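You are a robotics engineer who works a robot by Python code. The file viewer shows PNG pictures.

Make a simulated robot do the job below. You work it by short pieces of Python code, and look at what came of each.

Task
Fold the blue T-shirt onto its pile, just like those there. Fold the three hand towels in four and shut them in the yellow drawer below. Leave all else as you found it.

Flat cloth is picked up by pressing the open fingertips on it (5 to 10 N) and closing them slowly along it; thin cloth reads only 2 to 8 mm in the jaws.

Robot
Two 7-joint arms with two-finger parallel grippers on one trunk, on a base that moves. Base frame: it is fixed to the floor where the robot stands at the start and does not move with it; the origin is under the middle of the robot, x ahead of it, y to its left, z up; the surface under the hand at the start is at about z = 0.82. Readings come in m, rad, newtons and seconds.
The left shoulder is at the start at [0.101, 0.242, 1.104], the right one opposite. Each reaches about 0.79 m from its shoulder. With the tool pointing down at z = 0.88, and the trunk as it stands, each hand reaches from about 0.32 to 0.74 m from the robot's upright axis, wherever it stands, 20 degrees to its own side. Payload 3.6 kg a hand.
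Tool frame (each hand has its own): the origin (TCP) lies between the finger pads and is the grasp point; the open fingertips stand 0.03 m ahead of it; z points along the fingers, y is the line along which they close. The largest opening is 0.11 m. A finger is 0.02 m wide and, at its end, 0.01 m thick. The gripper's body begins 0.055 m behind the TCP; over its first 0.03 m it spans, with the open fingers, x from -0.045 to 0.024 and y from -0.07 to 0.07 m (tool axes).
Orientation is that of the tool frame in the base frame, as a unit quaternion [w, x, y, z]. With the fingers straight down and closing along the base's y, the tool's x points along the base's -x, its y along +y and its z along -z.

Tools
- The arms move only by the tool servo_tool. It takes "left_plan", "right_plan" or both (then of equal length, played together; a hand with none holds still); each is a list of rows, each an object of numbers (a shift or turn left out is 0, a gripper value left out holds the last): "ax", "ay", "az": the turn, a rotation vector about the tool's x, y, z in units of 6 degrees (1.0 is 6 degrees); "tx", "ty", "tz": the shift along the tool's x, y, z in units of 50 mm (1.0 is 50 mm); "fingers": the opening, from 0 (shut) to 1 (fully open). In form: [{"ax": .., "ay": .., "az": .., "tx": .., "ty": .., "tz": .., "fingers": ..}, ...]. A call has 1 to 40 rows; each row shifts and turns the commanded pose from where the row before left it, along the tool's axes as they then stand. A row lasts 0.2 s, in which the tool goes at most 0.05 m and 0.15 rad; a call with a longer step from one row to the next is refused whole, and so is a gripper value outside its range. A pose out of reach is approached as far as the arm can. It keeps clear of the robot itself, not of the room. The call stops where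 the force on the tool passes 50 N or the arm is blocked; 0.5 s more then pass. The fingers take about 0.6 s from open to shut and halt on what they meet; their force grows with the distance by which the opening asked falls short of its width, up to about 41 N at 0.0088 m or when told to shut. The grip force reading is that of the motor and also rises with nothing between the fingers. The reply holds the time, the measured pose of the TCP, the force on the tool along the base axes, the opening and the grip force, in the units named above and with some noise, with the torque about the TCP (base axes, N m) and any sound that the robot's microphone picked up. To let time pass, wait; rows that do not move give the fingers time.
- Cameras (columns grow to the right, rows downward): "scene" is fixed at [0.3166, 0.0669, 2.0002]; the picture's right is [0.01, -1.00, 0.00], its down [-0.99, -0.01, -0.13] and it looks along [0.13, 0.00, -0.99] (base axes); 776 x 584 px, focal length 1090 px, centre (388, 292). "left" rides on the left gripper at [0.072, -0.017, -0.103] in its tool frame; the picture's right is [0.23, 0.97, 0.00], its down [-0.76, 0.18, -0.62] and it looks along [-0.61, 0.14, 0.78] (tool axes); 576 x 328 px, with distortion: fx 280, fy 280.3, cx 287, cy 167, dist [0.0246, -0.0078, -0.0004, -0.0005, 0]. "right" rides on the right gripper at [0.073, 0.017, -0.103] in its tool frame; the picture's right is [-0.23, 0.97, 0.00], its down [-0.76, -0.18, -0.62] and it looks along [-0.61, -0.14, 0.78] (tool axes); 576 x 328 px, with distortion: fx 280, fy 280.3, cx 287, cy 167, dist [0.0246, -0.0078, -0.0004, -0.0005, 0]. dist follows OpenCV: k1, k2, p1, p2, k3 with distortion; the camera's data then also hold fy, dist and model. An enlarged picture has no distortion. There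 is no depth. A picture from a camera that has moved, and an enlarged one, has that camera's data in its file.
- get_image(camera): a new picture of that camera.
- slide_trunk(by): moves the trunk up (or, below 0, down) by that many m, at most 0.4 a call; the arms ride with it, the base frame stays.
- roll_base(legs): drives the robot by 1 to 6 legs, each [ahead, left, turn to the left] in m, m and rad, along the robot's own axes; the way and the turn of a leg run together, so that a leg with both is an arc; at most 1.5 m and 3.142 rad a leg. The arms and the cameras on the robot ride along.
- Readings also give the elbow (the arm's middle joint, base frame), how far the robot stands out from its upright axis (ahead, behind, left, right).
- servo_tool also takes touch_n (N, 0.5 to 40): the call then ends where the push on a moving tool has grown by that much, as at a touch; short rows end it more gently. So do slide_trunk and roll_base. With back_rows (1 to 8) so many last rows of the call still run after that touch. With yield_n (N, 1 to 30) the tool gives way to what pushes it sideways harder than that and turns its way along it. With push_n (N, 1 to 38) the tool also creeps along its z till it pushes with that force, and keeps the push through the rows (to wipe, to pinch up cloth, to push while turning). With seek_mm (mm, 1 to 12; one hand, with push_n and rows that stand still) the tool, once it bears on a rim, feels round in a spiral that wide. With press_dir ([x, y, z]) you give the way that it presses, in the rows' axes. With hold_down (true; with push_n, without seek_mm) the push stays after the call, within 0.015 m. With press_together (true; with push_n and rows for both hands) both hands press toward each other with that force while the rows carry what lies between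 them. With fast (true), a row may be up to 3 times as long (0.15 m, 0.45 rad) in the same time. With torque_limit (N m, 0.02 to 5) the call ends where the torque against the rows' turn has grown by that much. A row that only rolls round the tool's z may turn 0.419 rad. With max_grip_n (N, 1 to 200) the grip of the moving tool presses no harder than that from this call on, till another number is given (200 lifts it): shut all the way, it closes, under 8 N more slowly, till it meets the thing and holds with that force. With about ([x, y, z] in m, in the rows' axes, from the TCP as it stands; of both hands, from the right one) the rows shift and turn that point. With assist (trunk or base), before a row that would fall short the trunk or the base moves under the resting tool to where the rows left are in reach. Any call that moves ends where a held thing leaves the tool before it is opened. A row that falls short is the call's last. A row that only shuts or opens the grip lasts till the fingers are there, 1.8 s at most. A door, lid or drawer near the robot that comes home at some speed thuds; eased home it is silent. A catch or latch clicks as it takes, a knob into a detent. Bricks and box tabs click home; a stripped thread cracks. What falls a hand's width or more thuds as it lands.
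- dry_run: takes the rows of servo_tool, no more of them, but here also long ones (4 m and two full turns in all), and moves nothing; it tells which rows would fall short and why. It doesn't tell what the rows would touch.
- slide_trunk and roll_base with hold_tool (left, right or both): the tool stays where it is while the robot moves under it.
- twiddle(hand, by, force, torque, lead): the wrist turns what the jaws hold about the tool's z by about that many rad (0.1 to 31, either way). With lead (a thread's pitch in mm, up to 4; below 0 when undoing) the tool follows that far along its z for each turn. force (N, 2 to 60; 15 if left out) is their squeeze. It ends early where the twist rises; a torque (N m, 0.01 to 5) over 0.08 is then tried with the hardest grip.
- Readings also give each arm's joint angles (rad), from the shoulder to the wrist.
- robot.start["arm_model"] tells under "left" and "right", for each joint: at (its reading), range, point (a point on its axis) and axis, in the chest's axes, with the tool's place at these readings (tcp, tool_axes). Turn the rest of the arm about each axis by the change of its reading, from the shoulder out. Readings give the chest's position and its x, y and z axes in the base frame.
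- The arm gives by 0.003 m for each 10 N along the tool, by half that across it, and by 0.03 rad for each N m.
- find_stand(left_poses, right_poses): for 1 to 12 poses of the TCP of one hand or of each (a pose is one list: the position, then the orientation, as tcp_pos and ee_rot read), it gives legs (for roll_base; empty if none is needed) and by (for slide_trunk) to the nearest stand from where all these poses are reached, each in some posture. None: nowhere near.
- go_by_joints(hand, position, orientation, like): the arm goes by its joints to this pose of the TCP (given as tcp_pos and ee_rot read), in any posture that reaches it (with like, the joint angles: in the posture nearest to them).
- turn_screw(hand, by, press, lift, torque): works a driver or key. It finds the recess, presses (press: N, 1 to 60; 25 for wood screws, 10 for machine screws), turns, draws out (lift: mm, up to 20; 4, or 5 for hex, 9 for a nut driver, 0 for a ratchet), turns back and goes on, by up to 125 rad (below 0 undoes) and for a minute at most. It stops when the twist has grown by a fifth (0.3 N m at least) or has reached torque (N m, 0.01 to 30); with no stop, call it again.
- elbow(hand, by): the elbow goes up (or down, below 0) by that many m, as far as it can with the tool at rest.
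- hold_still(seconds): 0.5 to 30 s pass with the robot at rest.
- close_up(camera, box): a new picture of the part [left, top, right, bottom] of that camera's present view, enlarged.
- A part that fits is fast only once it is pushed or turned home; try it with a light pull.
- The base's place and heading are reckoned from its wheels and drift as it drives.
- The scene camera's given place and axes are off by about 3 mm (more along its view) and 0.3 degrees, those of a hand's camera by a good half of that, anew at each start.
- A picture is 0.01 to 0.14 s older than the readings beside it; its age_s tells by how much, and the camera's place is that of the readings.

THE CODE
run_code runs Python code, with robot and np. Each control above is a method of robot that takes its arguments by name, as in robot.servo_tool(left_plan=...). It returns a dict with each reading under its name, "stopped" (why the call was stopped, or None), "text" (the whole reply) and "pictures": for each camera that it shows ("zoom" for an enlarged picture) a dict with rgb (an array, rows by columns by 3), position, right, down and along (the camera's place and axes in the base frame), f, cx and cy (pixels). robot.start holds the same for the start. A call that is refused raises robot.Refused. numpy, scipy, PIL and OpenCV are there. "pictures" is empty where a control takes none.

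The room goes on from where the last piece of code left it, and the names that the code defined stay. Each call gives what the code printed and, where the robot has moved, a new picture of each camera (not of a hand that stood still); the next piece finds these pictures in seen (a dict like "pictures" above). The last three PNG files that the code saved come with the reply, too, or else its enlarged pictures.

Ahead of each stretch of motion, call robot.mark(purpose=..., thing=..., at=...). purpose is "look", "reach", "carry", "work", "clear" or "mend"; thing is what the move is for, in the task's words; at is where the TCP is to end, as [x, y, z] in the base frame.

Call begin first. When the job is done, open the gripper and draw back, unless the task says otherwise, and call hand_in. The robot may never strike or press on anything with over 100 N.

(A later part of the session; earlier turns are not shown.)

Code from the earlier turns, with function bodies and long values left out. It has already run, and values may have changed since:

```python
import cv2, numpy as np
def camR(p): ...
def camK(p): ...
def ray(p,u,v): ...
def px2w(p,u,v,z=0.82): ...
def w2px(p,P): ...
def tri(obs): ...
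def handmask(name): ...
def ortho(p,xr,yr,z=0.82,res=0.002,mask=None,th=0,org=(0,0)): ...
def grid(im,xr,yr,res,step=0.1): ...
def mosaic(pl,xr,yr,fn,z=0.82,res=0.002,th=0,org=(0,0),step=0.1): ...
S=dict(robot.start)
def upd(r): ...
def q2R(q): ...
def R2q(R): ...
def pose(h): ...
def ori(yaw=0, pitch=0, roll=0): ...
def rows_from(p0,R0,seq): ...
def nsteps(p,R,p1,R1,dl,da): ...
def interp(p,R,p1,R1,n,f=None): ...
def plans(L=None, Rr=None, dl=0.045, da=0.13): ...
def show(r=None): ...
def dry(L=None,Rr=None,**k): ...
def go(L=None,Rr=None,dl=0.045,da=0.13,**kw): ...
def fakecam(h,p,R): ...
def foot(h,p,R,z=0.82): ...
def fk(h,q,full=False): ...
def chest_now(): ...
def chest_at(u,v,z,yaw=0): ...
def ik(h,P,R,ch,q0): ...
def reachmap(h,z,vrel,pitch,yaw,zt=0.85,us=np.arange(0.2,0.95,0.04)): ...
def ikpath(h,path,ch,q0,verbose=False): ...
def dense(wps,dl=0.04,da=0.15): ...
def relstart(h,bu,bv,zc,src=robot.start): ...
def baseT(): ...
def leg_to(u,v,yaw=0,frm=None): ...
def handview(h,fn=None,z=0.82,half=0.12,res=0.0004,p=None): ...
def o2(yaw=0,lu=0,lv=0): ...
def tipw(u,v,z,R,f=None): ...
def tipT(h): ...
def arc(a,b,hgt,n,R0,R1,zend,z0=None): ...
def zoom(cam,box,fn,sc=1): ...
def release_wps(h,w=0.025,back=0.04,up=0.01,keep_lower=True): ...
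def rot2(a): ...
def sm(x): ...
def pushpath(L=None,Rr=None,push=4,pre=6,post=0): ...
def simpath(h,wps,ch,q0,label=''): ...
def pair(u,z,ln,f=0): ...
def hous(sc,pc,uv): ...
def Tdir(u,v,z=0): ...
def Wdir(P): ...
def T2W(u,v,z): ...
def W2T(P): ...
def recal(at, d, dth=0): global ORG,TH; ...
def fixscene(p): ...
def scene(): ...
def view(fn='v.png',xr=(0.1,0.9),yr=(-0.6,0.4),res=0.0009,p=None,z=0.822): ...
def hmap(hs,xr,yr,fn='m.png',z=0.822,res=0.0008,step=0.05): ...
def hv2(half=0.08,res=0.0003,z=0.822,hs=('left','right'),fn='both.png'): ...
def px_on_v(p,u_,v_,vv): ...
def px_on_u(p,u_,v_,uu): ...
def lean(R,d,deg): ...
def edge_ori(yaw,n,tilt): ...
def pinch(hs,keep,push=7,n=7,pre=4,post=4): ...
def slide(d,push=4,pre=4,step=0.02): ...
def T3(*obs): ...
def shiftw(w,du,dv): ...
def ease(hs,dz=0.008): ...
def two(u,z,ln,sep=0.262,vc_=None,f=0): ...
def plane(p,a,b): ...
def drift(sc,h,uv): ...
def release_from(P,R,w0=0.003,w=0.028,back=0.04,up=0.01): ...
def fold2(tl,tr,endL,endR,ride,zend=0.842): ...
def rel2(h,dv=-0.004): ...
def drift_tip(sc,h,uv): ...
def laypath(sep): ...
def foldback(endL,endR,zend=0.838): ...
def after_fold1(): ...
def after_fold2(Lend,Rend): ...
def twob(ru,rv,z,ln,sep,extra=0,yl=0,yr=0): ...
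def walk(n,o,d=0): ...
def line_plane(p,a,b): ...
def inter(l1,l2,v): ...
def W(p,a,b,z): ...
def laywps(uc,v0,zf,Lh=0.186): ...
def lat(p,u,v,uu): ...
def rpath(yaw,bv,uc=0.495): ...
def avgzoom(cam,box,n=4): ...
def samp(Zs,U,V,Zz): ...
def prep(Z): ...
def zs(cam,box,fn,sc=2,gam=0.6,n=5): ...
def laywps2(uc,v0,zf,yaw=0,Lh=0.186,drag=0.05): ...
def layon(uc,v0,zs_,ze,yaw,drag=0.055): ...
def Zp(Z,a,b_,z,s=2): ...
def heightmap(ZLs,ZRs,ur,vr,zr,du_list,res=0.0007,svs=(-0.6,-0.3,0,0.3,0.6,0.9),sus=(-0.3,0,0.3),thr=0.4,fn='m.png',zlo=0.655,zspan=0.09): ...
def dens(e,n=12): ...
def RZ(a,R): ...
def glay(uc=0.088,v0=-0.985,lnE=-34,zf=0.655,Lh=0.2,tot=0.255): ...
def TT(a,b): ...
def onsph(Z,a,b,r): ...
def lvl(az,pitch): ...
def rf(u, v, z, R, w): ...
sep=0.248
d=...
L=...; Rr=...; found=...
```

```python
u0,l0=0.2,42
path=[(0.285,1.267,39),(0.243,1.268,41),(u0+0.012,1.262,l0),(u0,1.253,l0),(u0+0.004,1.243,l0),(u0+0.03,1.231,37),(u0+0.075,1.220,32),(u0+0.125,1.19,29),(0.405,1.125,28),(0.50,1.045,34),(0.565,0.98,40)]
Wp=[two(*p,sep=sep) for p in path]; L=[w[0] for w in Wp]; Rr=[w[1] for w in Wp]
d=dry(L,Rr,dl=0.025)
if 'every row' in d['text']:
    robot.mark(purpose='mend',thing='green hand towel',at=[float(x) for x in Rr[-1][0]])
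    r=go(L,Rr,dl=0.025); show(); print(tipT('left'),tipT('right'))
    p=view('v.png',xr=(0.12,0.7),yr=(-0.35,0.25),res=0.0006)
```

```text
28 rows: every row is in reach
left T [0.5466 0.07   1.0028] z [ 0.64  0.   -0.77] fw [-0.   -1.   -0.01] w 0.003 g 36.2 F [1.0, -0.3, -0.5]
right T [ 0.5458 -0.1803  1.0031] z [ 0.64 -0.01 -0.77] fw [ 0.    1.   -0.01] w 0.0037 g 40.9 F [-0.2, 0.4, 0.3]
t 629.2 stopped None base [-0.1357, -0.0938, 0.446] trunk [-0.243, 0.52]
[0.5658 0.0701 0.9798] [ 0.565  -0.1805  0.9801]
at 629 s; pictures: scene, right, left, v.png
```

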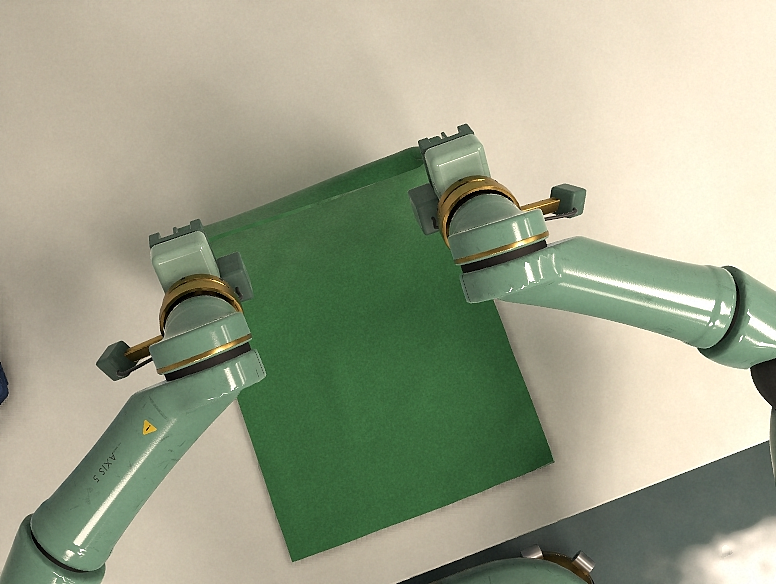

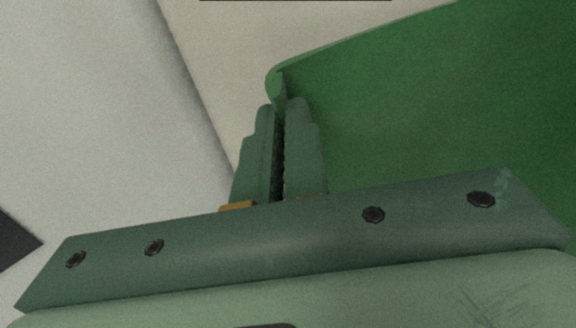

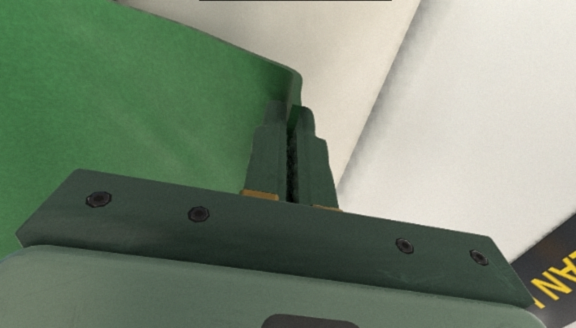

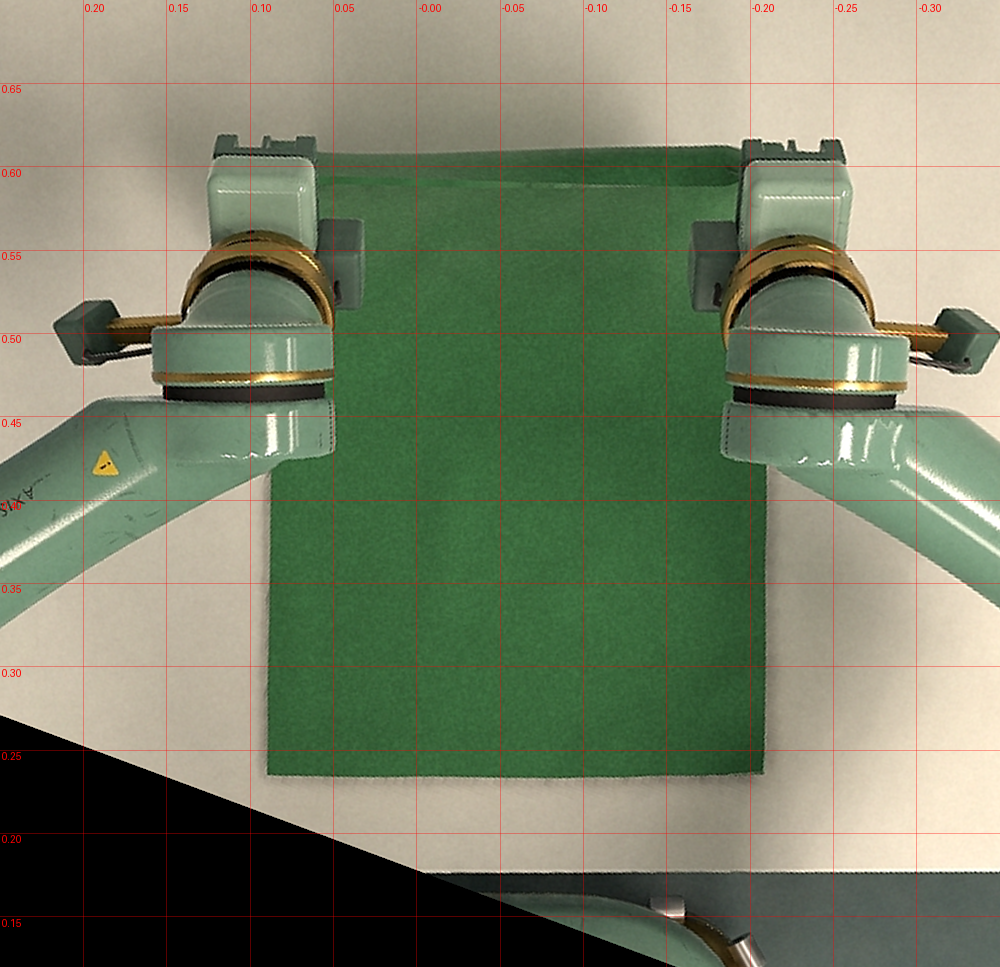

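```python
L,Rr=foldback((0.259,0.070),(0.262,-0.179))
if L:
    robot.mark(purpose='work',thing='green hand towel',at=[float(x) for x in Rr[-1][0]])
    r=go(L,Rr,dl=0.035); show(); print(tipT('left'),tipT('right'))
    p=view('v.png',xr=(0.12,0.6),yr=(-0.35,0.25),res=0.0006)
```

```text
lean 25
left T [0.247  0.0706 0.8645] z [ 0.42  0.   -0.91] fw [ 0.01 -1.    0.  ] w 0.003 g 36.1 F [0.9, -0.2, -0.2]
right T [ 0.2498 -0.1785  0.8654] z [ 0.42  0.01 -0.91] fw [-0.01  1.    0.  ] w 0.0035 g 41.2 F [-0.2, 0.3, 0.7]
t 633.3 stopped None base [-0.1357, -0.0938, 0.446] trunk [-0.243, 0.52]
[0.2597 0.0707 0.8373] [ 0.2625 -0.1783  0.8382]
at 633 s; pictures: scene, right, left, v.png
```

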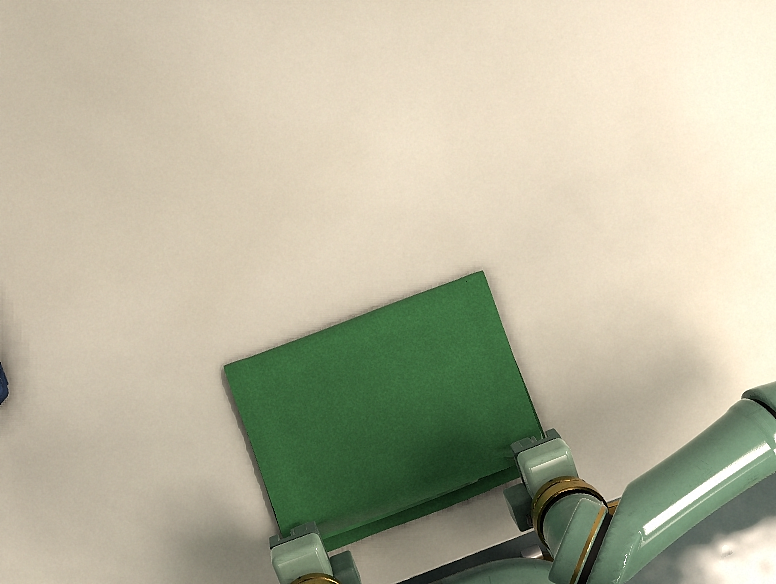

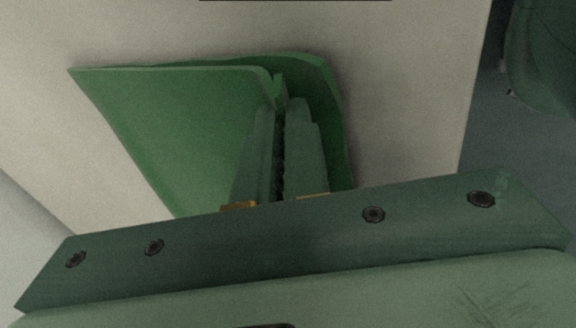

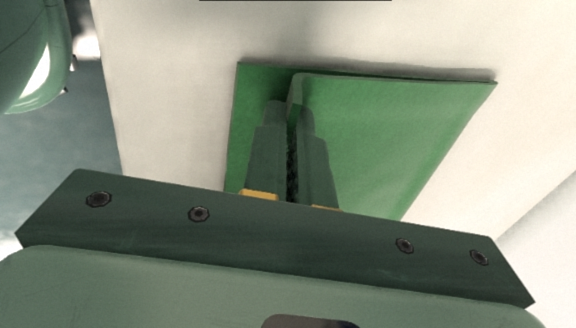

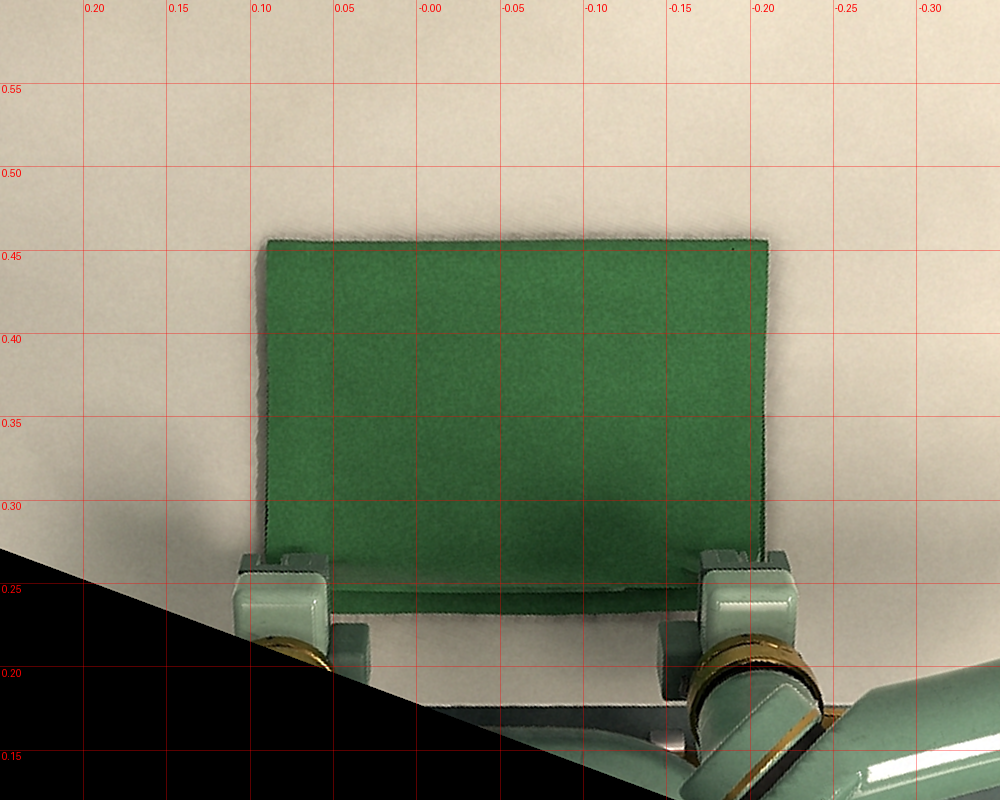

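```python
b=baseT(); Re=edge_ori(0,(0,-1),8); ok=False
for back in(0.03,0.015,0.0):
    Wd={}
    for h,sg in(('left',1),('right',-1)):
        P,R=pose(h); t=tipT(h); w=release_from(P-[0,0,0.003],R,back=max(back,0.004))
        if back<0.03: w=w[:3]+[tipw(t[0]-0.002,t[1],t[2]+0.028,o2(-90*sg,22)),tipw(t[0]-0.012,t[1],t[2]+0.05,o2(-80*sg,12))]
        Wd[h]=w
    tl,tr=tipT('left'),tipT('right')
    L=Wd['left']+[(T2W(tl[0]+0.03,tl[1],0.955),o2(-55,10),0.33),(T2W(0.433,b[1]-0.03,0.93),Re,0.33)]
    Rr=Wd['right']+[(T2W(tr[0]-0.025,tr[1],0.955),o2(55,5),0.33),(T2W(0.257,b[1]-0.03,0.93),Re,0.33)]
    d=dry(L,Rr)
    if 'every row' in d['text']: ok=True; print(back); break
if ok:
    robot.mark(purpose='reach',thing='green hand towel',at=[float(x) for x in T2W(0.257,-0.19,0.855)])
    r=go(L,Rr); show()
    r=upd(robot.roll_base(legs=[leg_to(b[0],b[1]-0.108,0)])); show(); print(baseT(),tipT('left'),tipT('right'))
    p=view('v.png',xr=(0.12,0.6),yr=(-0.35,0.25),res=0.0006)
    hv2(0.08,0.0003,0.825)
```

```text
19 rows: left hand would fall short: row 5 (row 5: joint 4 at its end (1 is at the shoulder); short by 0.018 m and 0.0 rad; another posture of the arm reaches the last pose; with assist the robot looks for a place from which the rows are in reach)
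right hand would fall short: row 5 (row 5: joint 4 at its end (1 is at the shoulder); short by 0.011 m and 0.0 rad; another posture of the arm reaches the last pose; with assist the robot looks for a place from which the rows are in reach)
18 rows: every row is in reach
0.015
left T [ 0.4325 -0.0843  0.9309] z [ 0.    0.14 -0.99] fw [1. 0. 0.] w 0.0359 g 0.1 F [0.0, 0.3, -0.3]
right T [ 0.2575 -0.0847  0.9284] z [-0.    0.14 -0.99] fw [ 1. -0. -0.] w 0.0366 g 0.0 F [0.6, -0.7, 0.4]
t 637.4 stopped None base [-0.1357, -0.0938, 0.446] trunk [-0.243, 0.52]
left T [ 0.432  -0.1959  0.9303] z [ 0.    0.14 -0.99] fw [ 1. -0.  0.] w 0.0359 g 0.1 F [0.1, 0.3, -0.3]
right T [ 0.2568 -0.1962  0.9283] z [ 0.    0.14 -0.99] fw [ 1. -0.  0.] w 0.0366 g 0.1 F [0.2, -0.3, 0.5]
t 638.9 stopped None base [-0.0904, -0.1922, 0.441] trunk [-0.242, 0.521]
[-0.1242 -0.1629 -0.1326] [ 0.432  -0.1916  0.9006] [ 0.2569 -0.192   0.8986]
at 639 s; pictures: scene, right, left, v.png, both.png
```

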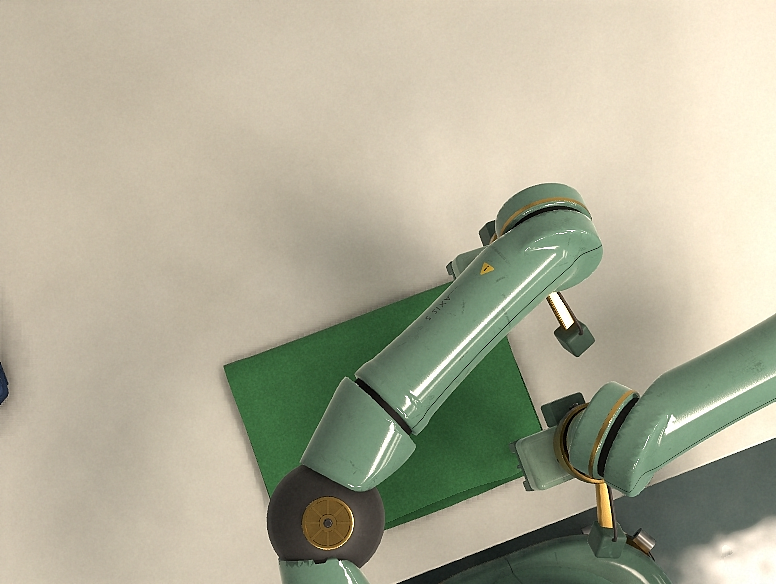

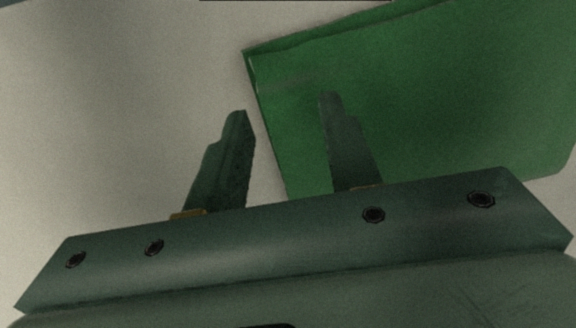

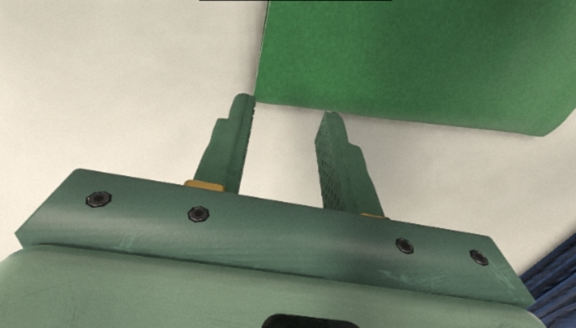

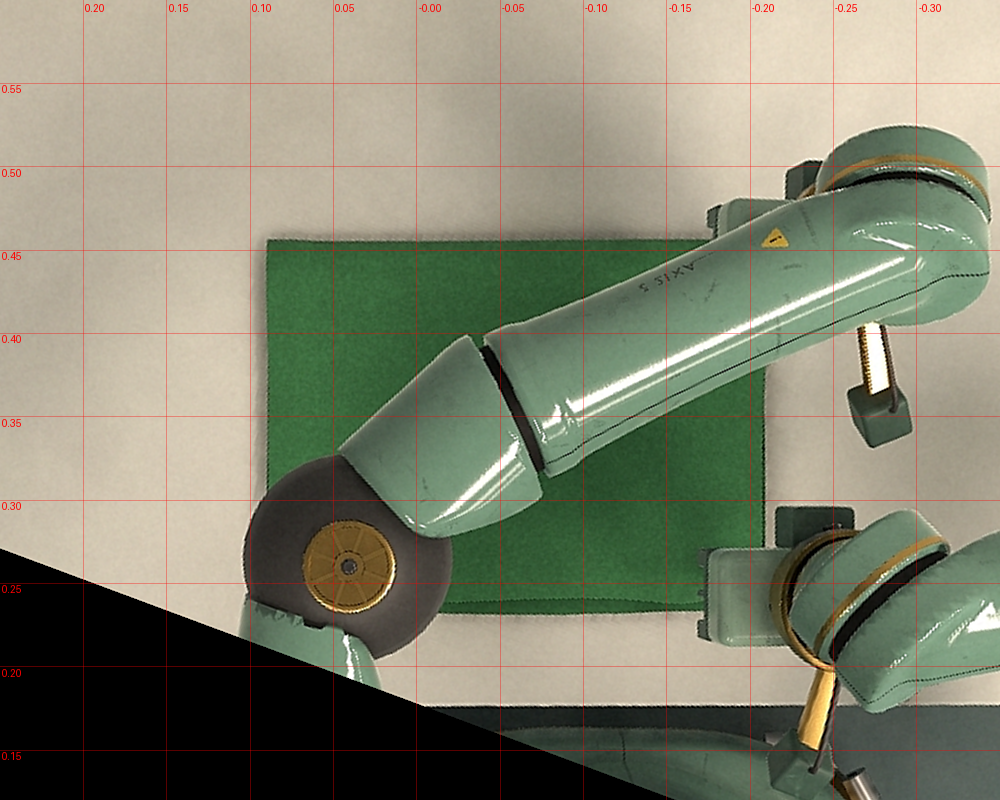

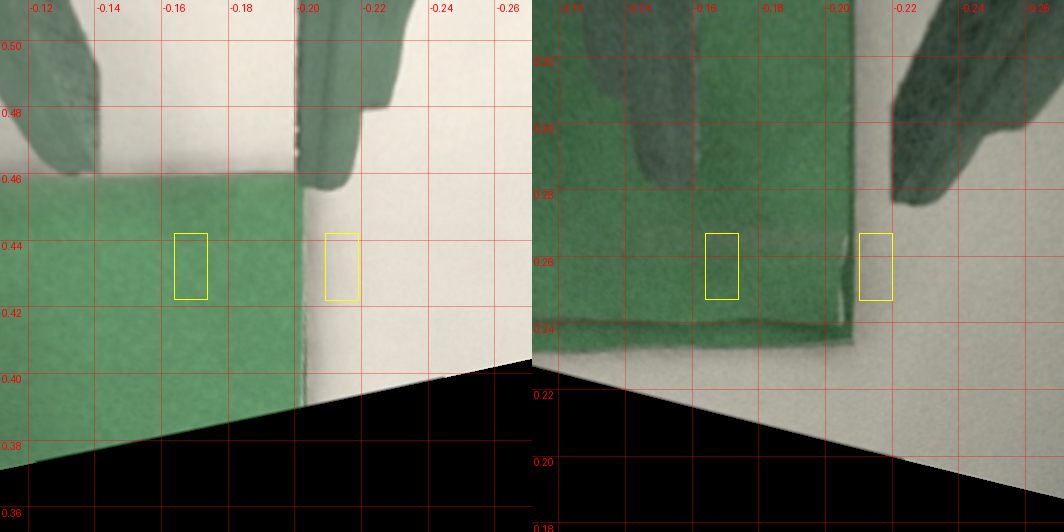

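```python
ZR=zs('right',[225,30,335,110],'a.png',sc=2,gam=0.55,n=4)
```

```text
at 639 s; pictures: a.png
```

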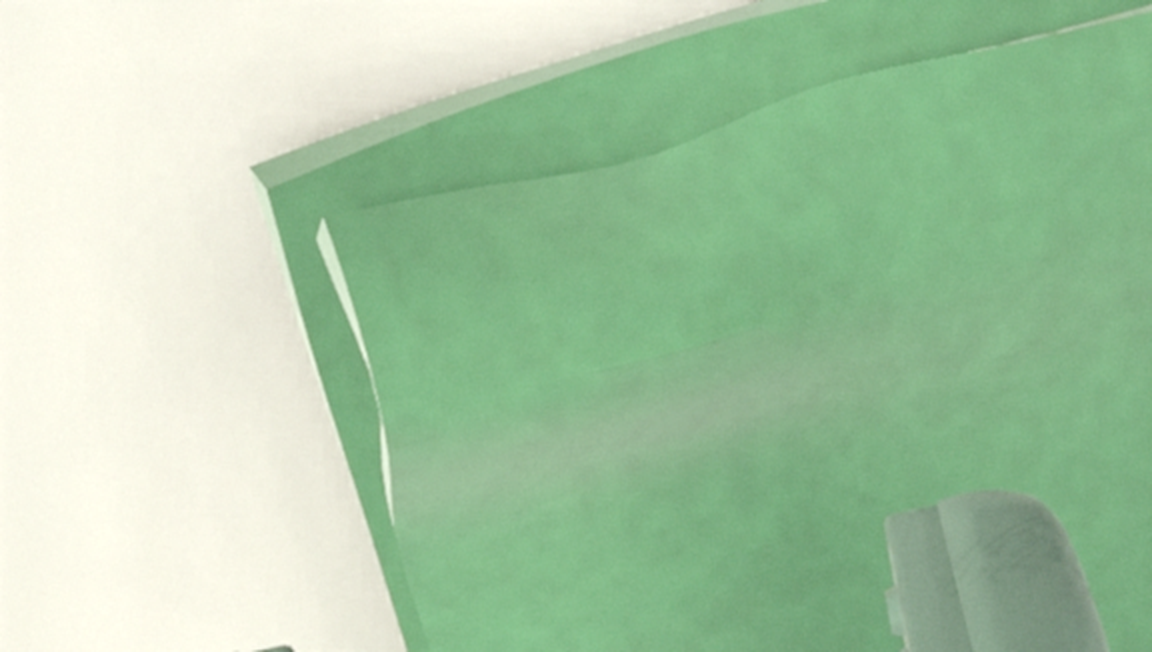

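```python
w=0.04
L=[tipw(0.435,-0.190,z,Re,w/0.11) for z in(0.865,0.838,0.8285)]
Rr=[tipw(0.261,-0.194,z,Re,w/0.11) for z in(0.865,0.838,0.8285)]
r=go(L,Rr); print(tipT('left'),tipT('right'),S['left_ft_force'],S['right_ft_force'])
r=pinch(['left','right'],{'left':(0,1),'right':(0,1)},push=7); show(); print(tipT('left'),tipT('right'))
r=ease(['left','right']); show()
ZR=zs('right',[200,30,380,140],'a.png',sc=2,gam=0.55,n=2)
ZL=zs('left',[200,30,380,140],'b.png',sc=2,gam=0.6,n=2)
```

```text
[ 0.4346 -0.1887  0.8286] [ 0.2611 -0.193   0.8286] [0.2, 0.3, 0.1] [0.4, -0.5, 0.7]
left T [ 0.4342 -0.1768  0.8572] z [ 0.01  0.14 -0.99] fw [1.   0.   0.01] w 0.0083 g 41.1 F [1.0, -1.4, 7.1]
right T [ 0.2608 -0.1797  0.8552] z [-0.    0.14 -0.99] fw [ 1.  0. -0.] w 0.0053 g 31.2 F [1.5, -1.9, 6.8]
t 643.3 stopped None base [-0.0906, -0.1918, 0.441] trunk [-0.242, 0.521]
[ 0.4344 -0.1727  0.8275] [ 0.2607 -0.1755  0.8255]
left T [ 0.4351 -0.1759  0.8629] z [ 0.    0.14 -0.99] fw [1. 0. 0.] w 0.0076 g 38.8 F [-0.3, 0.1, -0.2]
right T [ 0.2605 -0.179   0.8612] z [-0.    0.14 -0.99] fw [ 1.  0. -0.] w 0.0051 g 30.0 F [0.8, -0.7, 0.2]
t 644.4 stopped None base [-0.0906, -0.1918, 0.441] trunk [-0.242, 0.521]
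at 644 s; pictures: scene, right, left, a.png, b.png
```

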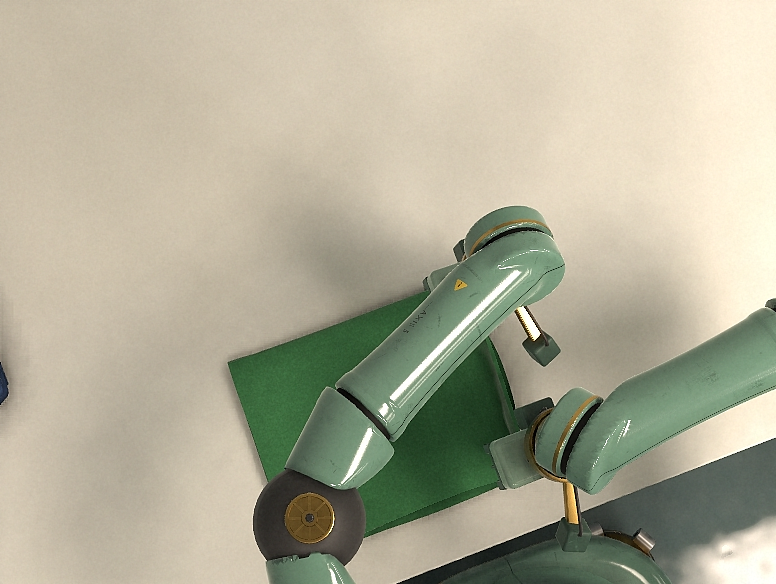

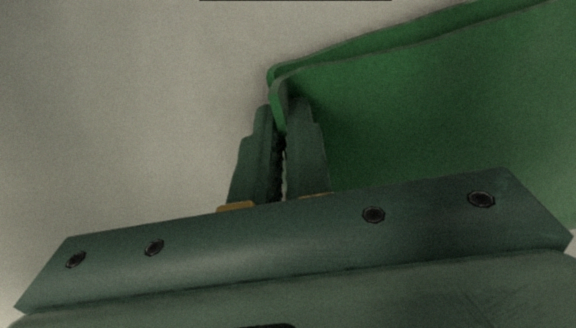

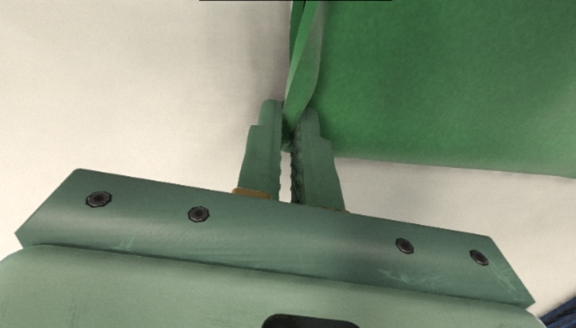

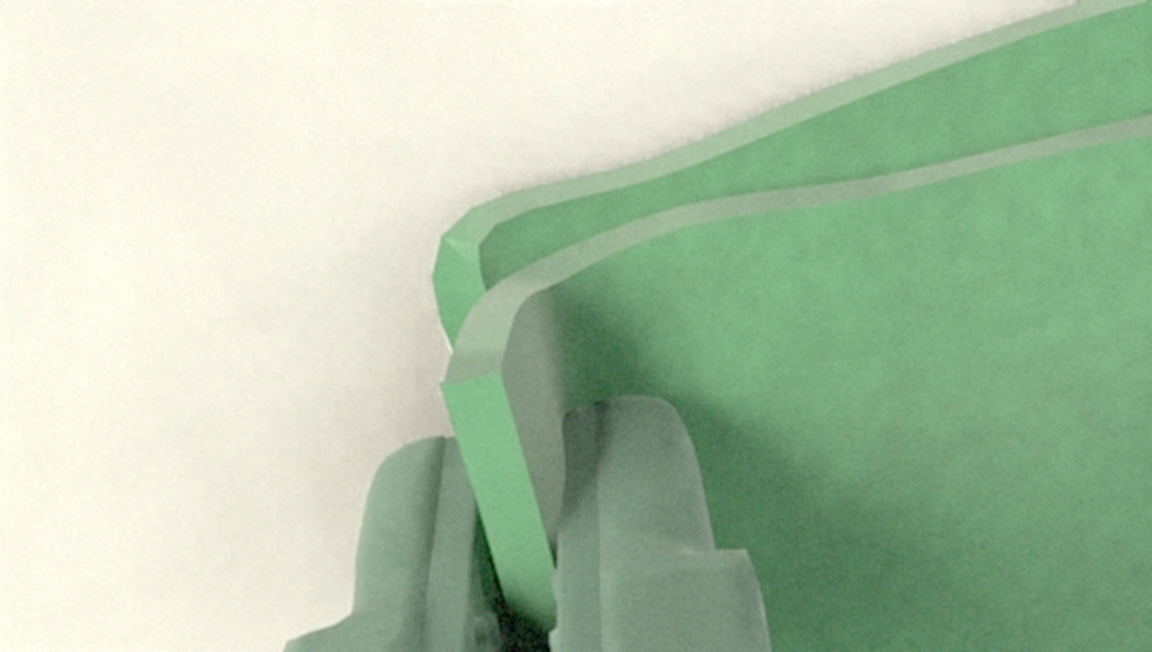

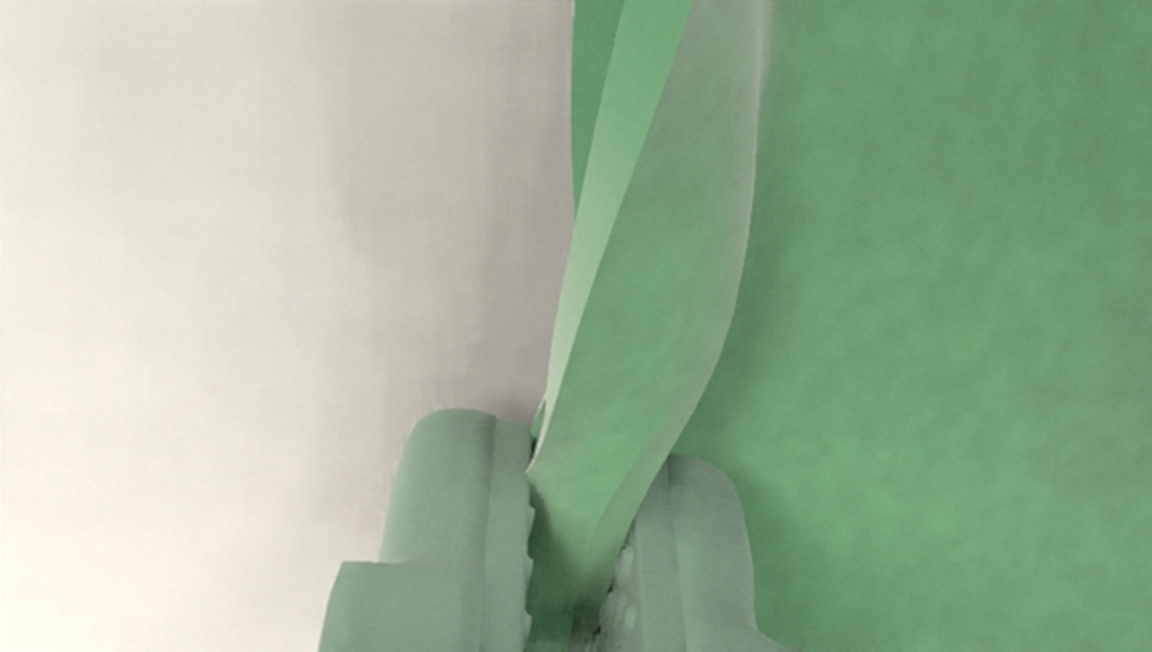

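```python
tl,tr=tipT('left'),tipT('right')
robot.mark(purpose='work',thing='green hand towel',at=[float(x) for x in T2W(0.26,0.075,0.865)])
up=[(0.004,0.85,2),(0.016,0.872,-5),(0.035,0.885,-12)]
L=[tipw(tl[0],tl[1]+dv,z,o2(0,0,ln),0) for dv,z,ln in up]; Rr=[tipw(tr[0],tr[1]+dv,z,o2(0,0,ln),0) for dv,z,ln in up]
r=go(L,Rr); show()
ZR=zs('right',[150,0,430,160],'a.png',sc=2,gam=0.55,n=2)
ZL=zs('left',[150,0,430,160],'b.png',sc=2,gam=0.6,n=2)
```

```text
left T [ 0.4345 -0.1305  0.9144] z [ 0.   -0.21 -0.98] fw [1. 0. 0.] w 0.0069 g 35.6 F [-0.1, 0.0, 0.1]
right T [ 0.26   -0.1339  0.9149] z [ 0.   -0.21 -0.98] fw [ 1. -0.  0.] w 0.0051 g 30.1 F [0.8, -0.3, 0.1]
t 645.5 stopped None base [-0.0906, -0.1918, 0.441] trunk [-0.242, 0.521]
at 646 s; pictures: scene, right, left, a.png, b.png
```

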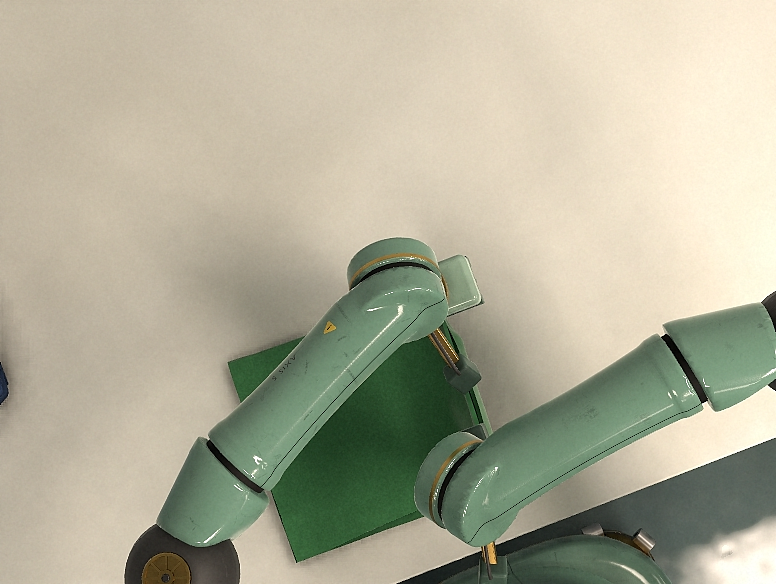

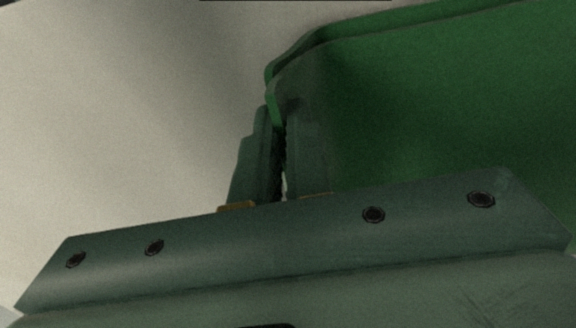

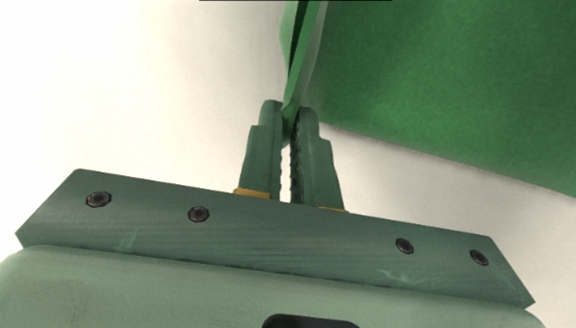

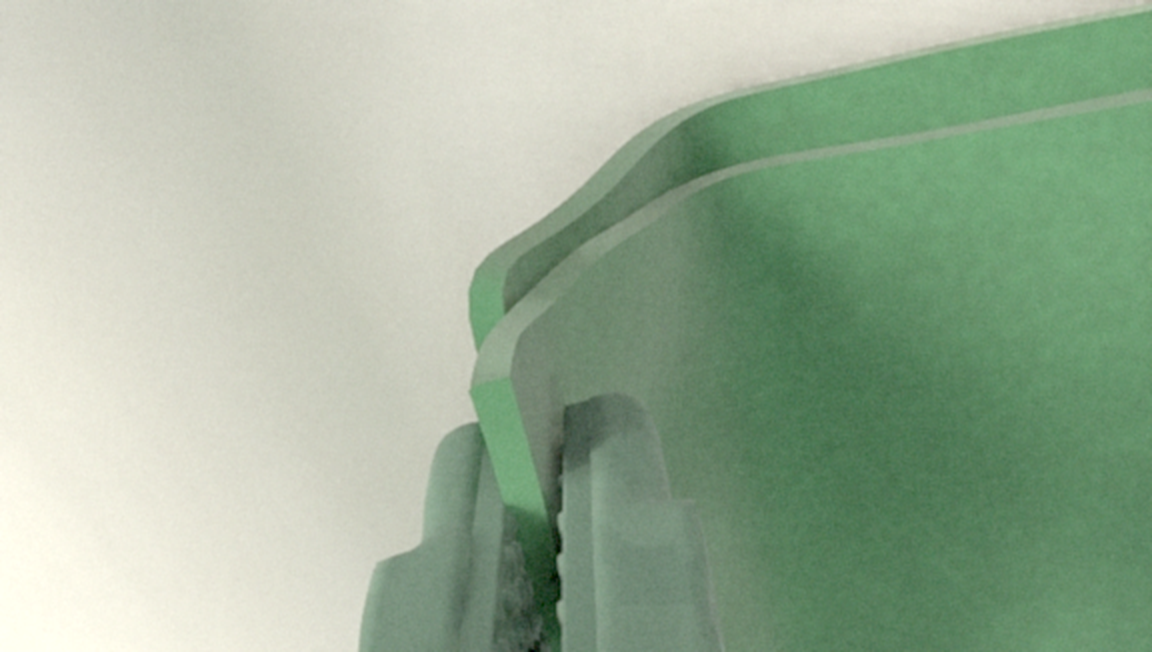

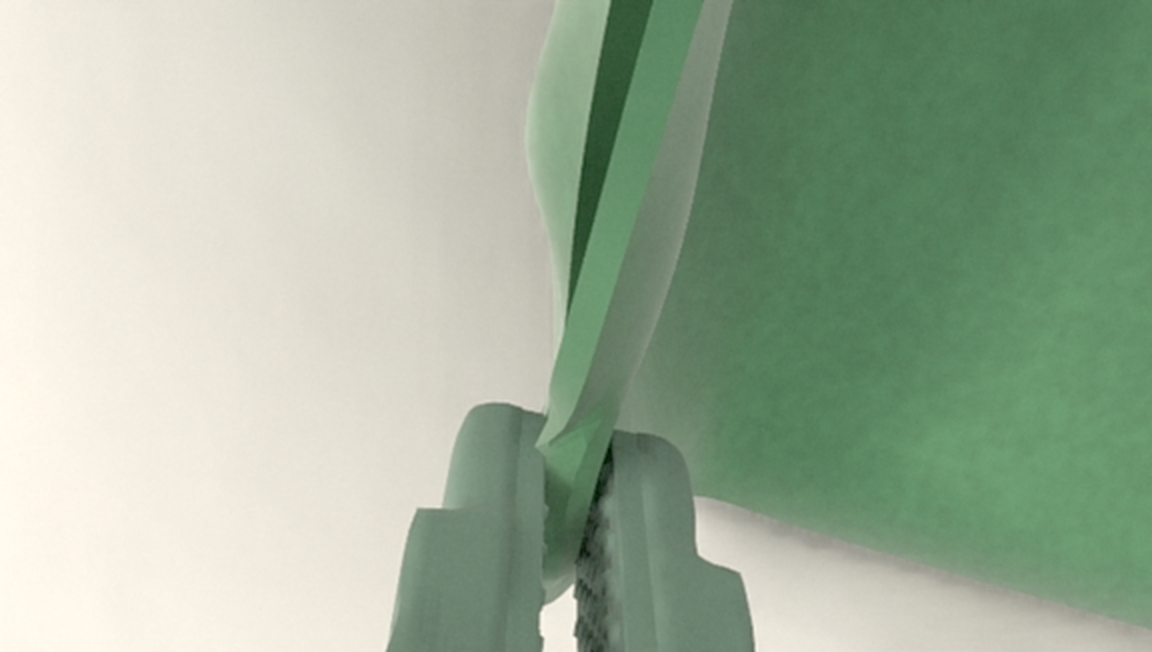

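```python
sc=scene(); print([W2T(px2w(sc,*q,0.825)).round(3) for q in[(296,561),(228,360)]])
b=baseT()
r=upd(robot.roll_base(legs=[leg_to(b[0],b[1]+0.16,b[2])])); show(); print(tipT('left'),tipT('right'))
hv2(0.1,0.0004,0.825)
p=view('v.png',xr=(0.12,0.6),yr=(-0.25,0.25),res=0.0006)
```

```text
[array([0.235, 0.085, 0.825]), array([0.46 , 0.082, 0.825])]
left T [0.4355 0.0318 0.9141] z [ 0.   -0.2  -0.98] fw [1. 0. 0.] w 0.0069 g 35.4 F [-0.3, 0.0, -0.3]
right T [0.2616 0.0277 0.9145] z [ 0.   -0.2  -0.98] fw [1. 0. 0.] w 0.0051 g 29.8 F [0.9, -0.1, 0.7]
t 647.4 stopped None base [-0.1598, -0.0481, 0.437] trunk [-0.242, 0.521]
[0.4356 0.0257 0.8847] [0.2617 0.0216 0.8851]
at 647 s; pictures: scene, right, left, both.png, v.png
```

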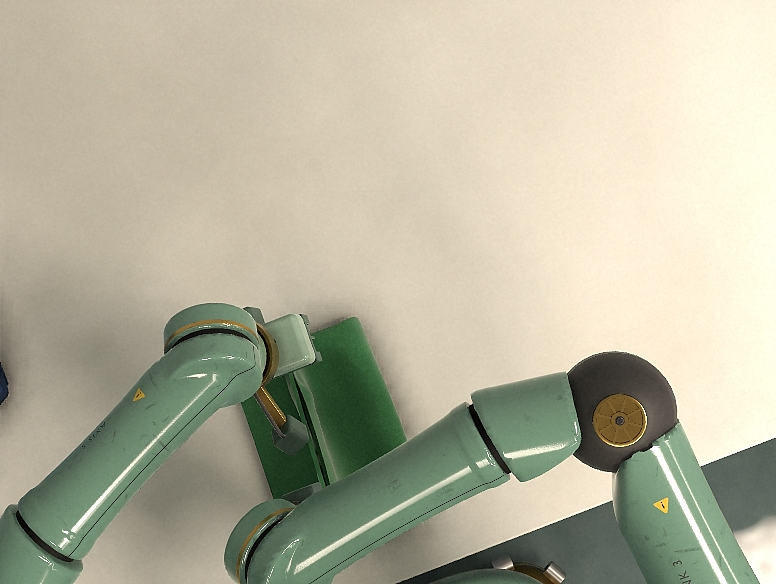

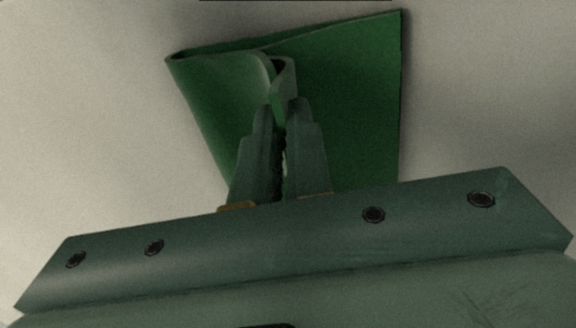

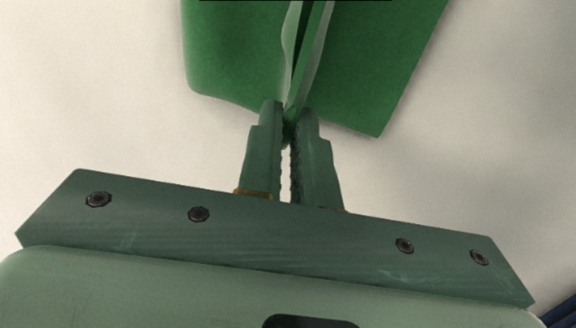

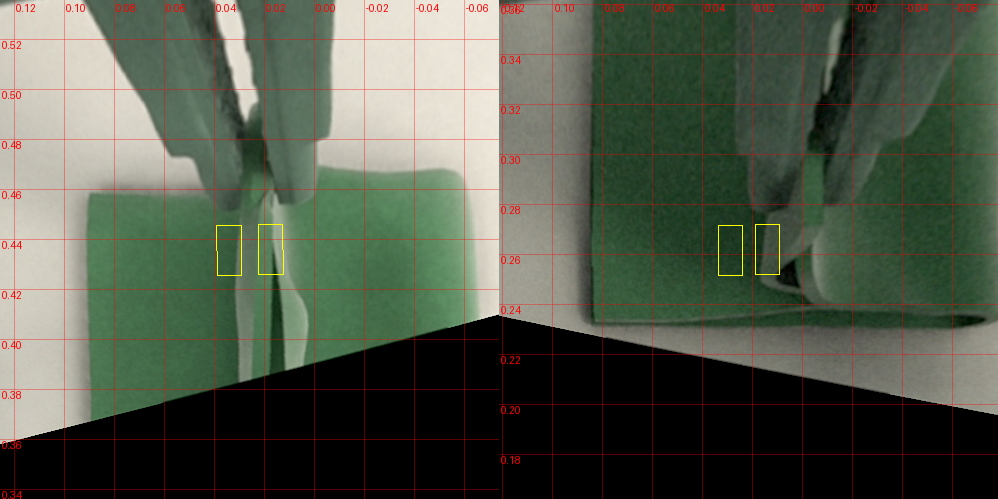

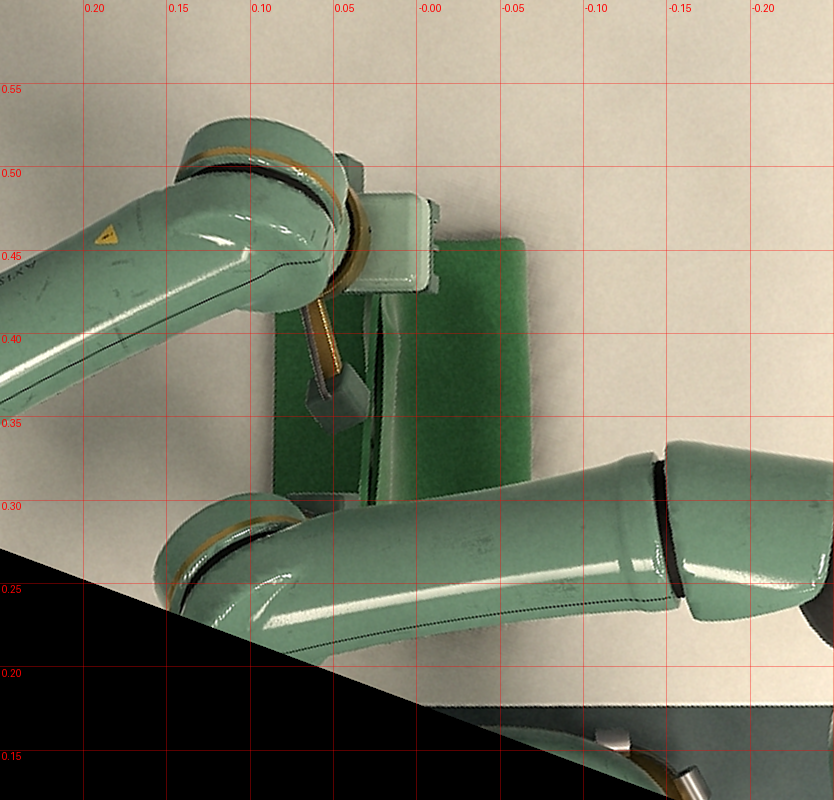

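```python
a,c=tipT('left'),tipT('right'); endL=(0.435,0.067); endR=(0.2605,0.062); zend=0.842
for lnE in(-38,-32,-26,-20):
    st=[(0.4,0.876,0.35),(0.75,0.86,0.7),(1.0,zend,1.0)]
    L=[tipw(*(a[:2]+(np.array(endL)-a[:2])*s),z,o2(0,0,-12+(lnE+12)*k_),0) for s,z,k_ in st]
    Rr=[tipw(*(c[:2]+(np.array(endR)-c[:2])*s),z,o2(0,0,-12+(lnE+12)*k_),0) for s,z,k_ in st]
    d=dry(L,Rr)
    if 'every row' in d['text']:
        r=go(L,Rr); print('lean',lnE); break
show(); print(tipT('left'),tipT('right'))
ZR=zs('right',[130,0,430,170],'a.png',sc=2,gam=0.55,n=2)
ZL=zs('left',[130,0,430,170],'b.png',sc=2,gam=0.6,n=2)
```

```text
6 rows: right hand would fall short: row 6 (row 6: joint 2 at its end (1 is at the shoulder); short by 0.008 m and 0.035 rad; no clear posture reaches the last pose from here; it does with the base 0.071 m ahead and 0.071 to the left; it does with the tool turned by [0.105, 0.209, -0.122] rad about the base axes; with assist the robot looks for a place from which the rows are in reach)
3 rows: every row is in reach
lean -32
left T [0.435  0.0818 0.8681] z [-0.   -0.53 -0.85] fw [ 1.  0. -0.] w 0.0069 g 35.5 F [-0.9, -0.3, 0.5]
right T [0.26   0.0769 0.8679] z [ 0.   -0.52 -0.85] fw [1. 0. 0.] w 0.0051 g 30.4 F [2.1, 0.0, 0.8]
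t 648.5 stopped None base [-0.1596, -0.0486, 0.437] trunk [-0.242, 0.521]
[0.4349 0.066  0.8426] [0.26   0.0612 0.8423]
at 649 s; pictures: scene, right, left, a.png, b.png
```

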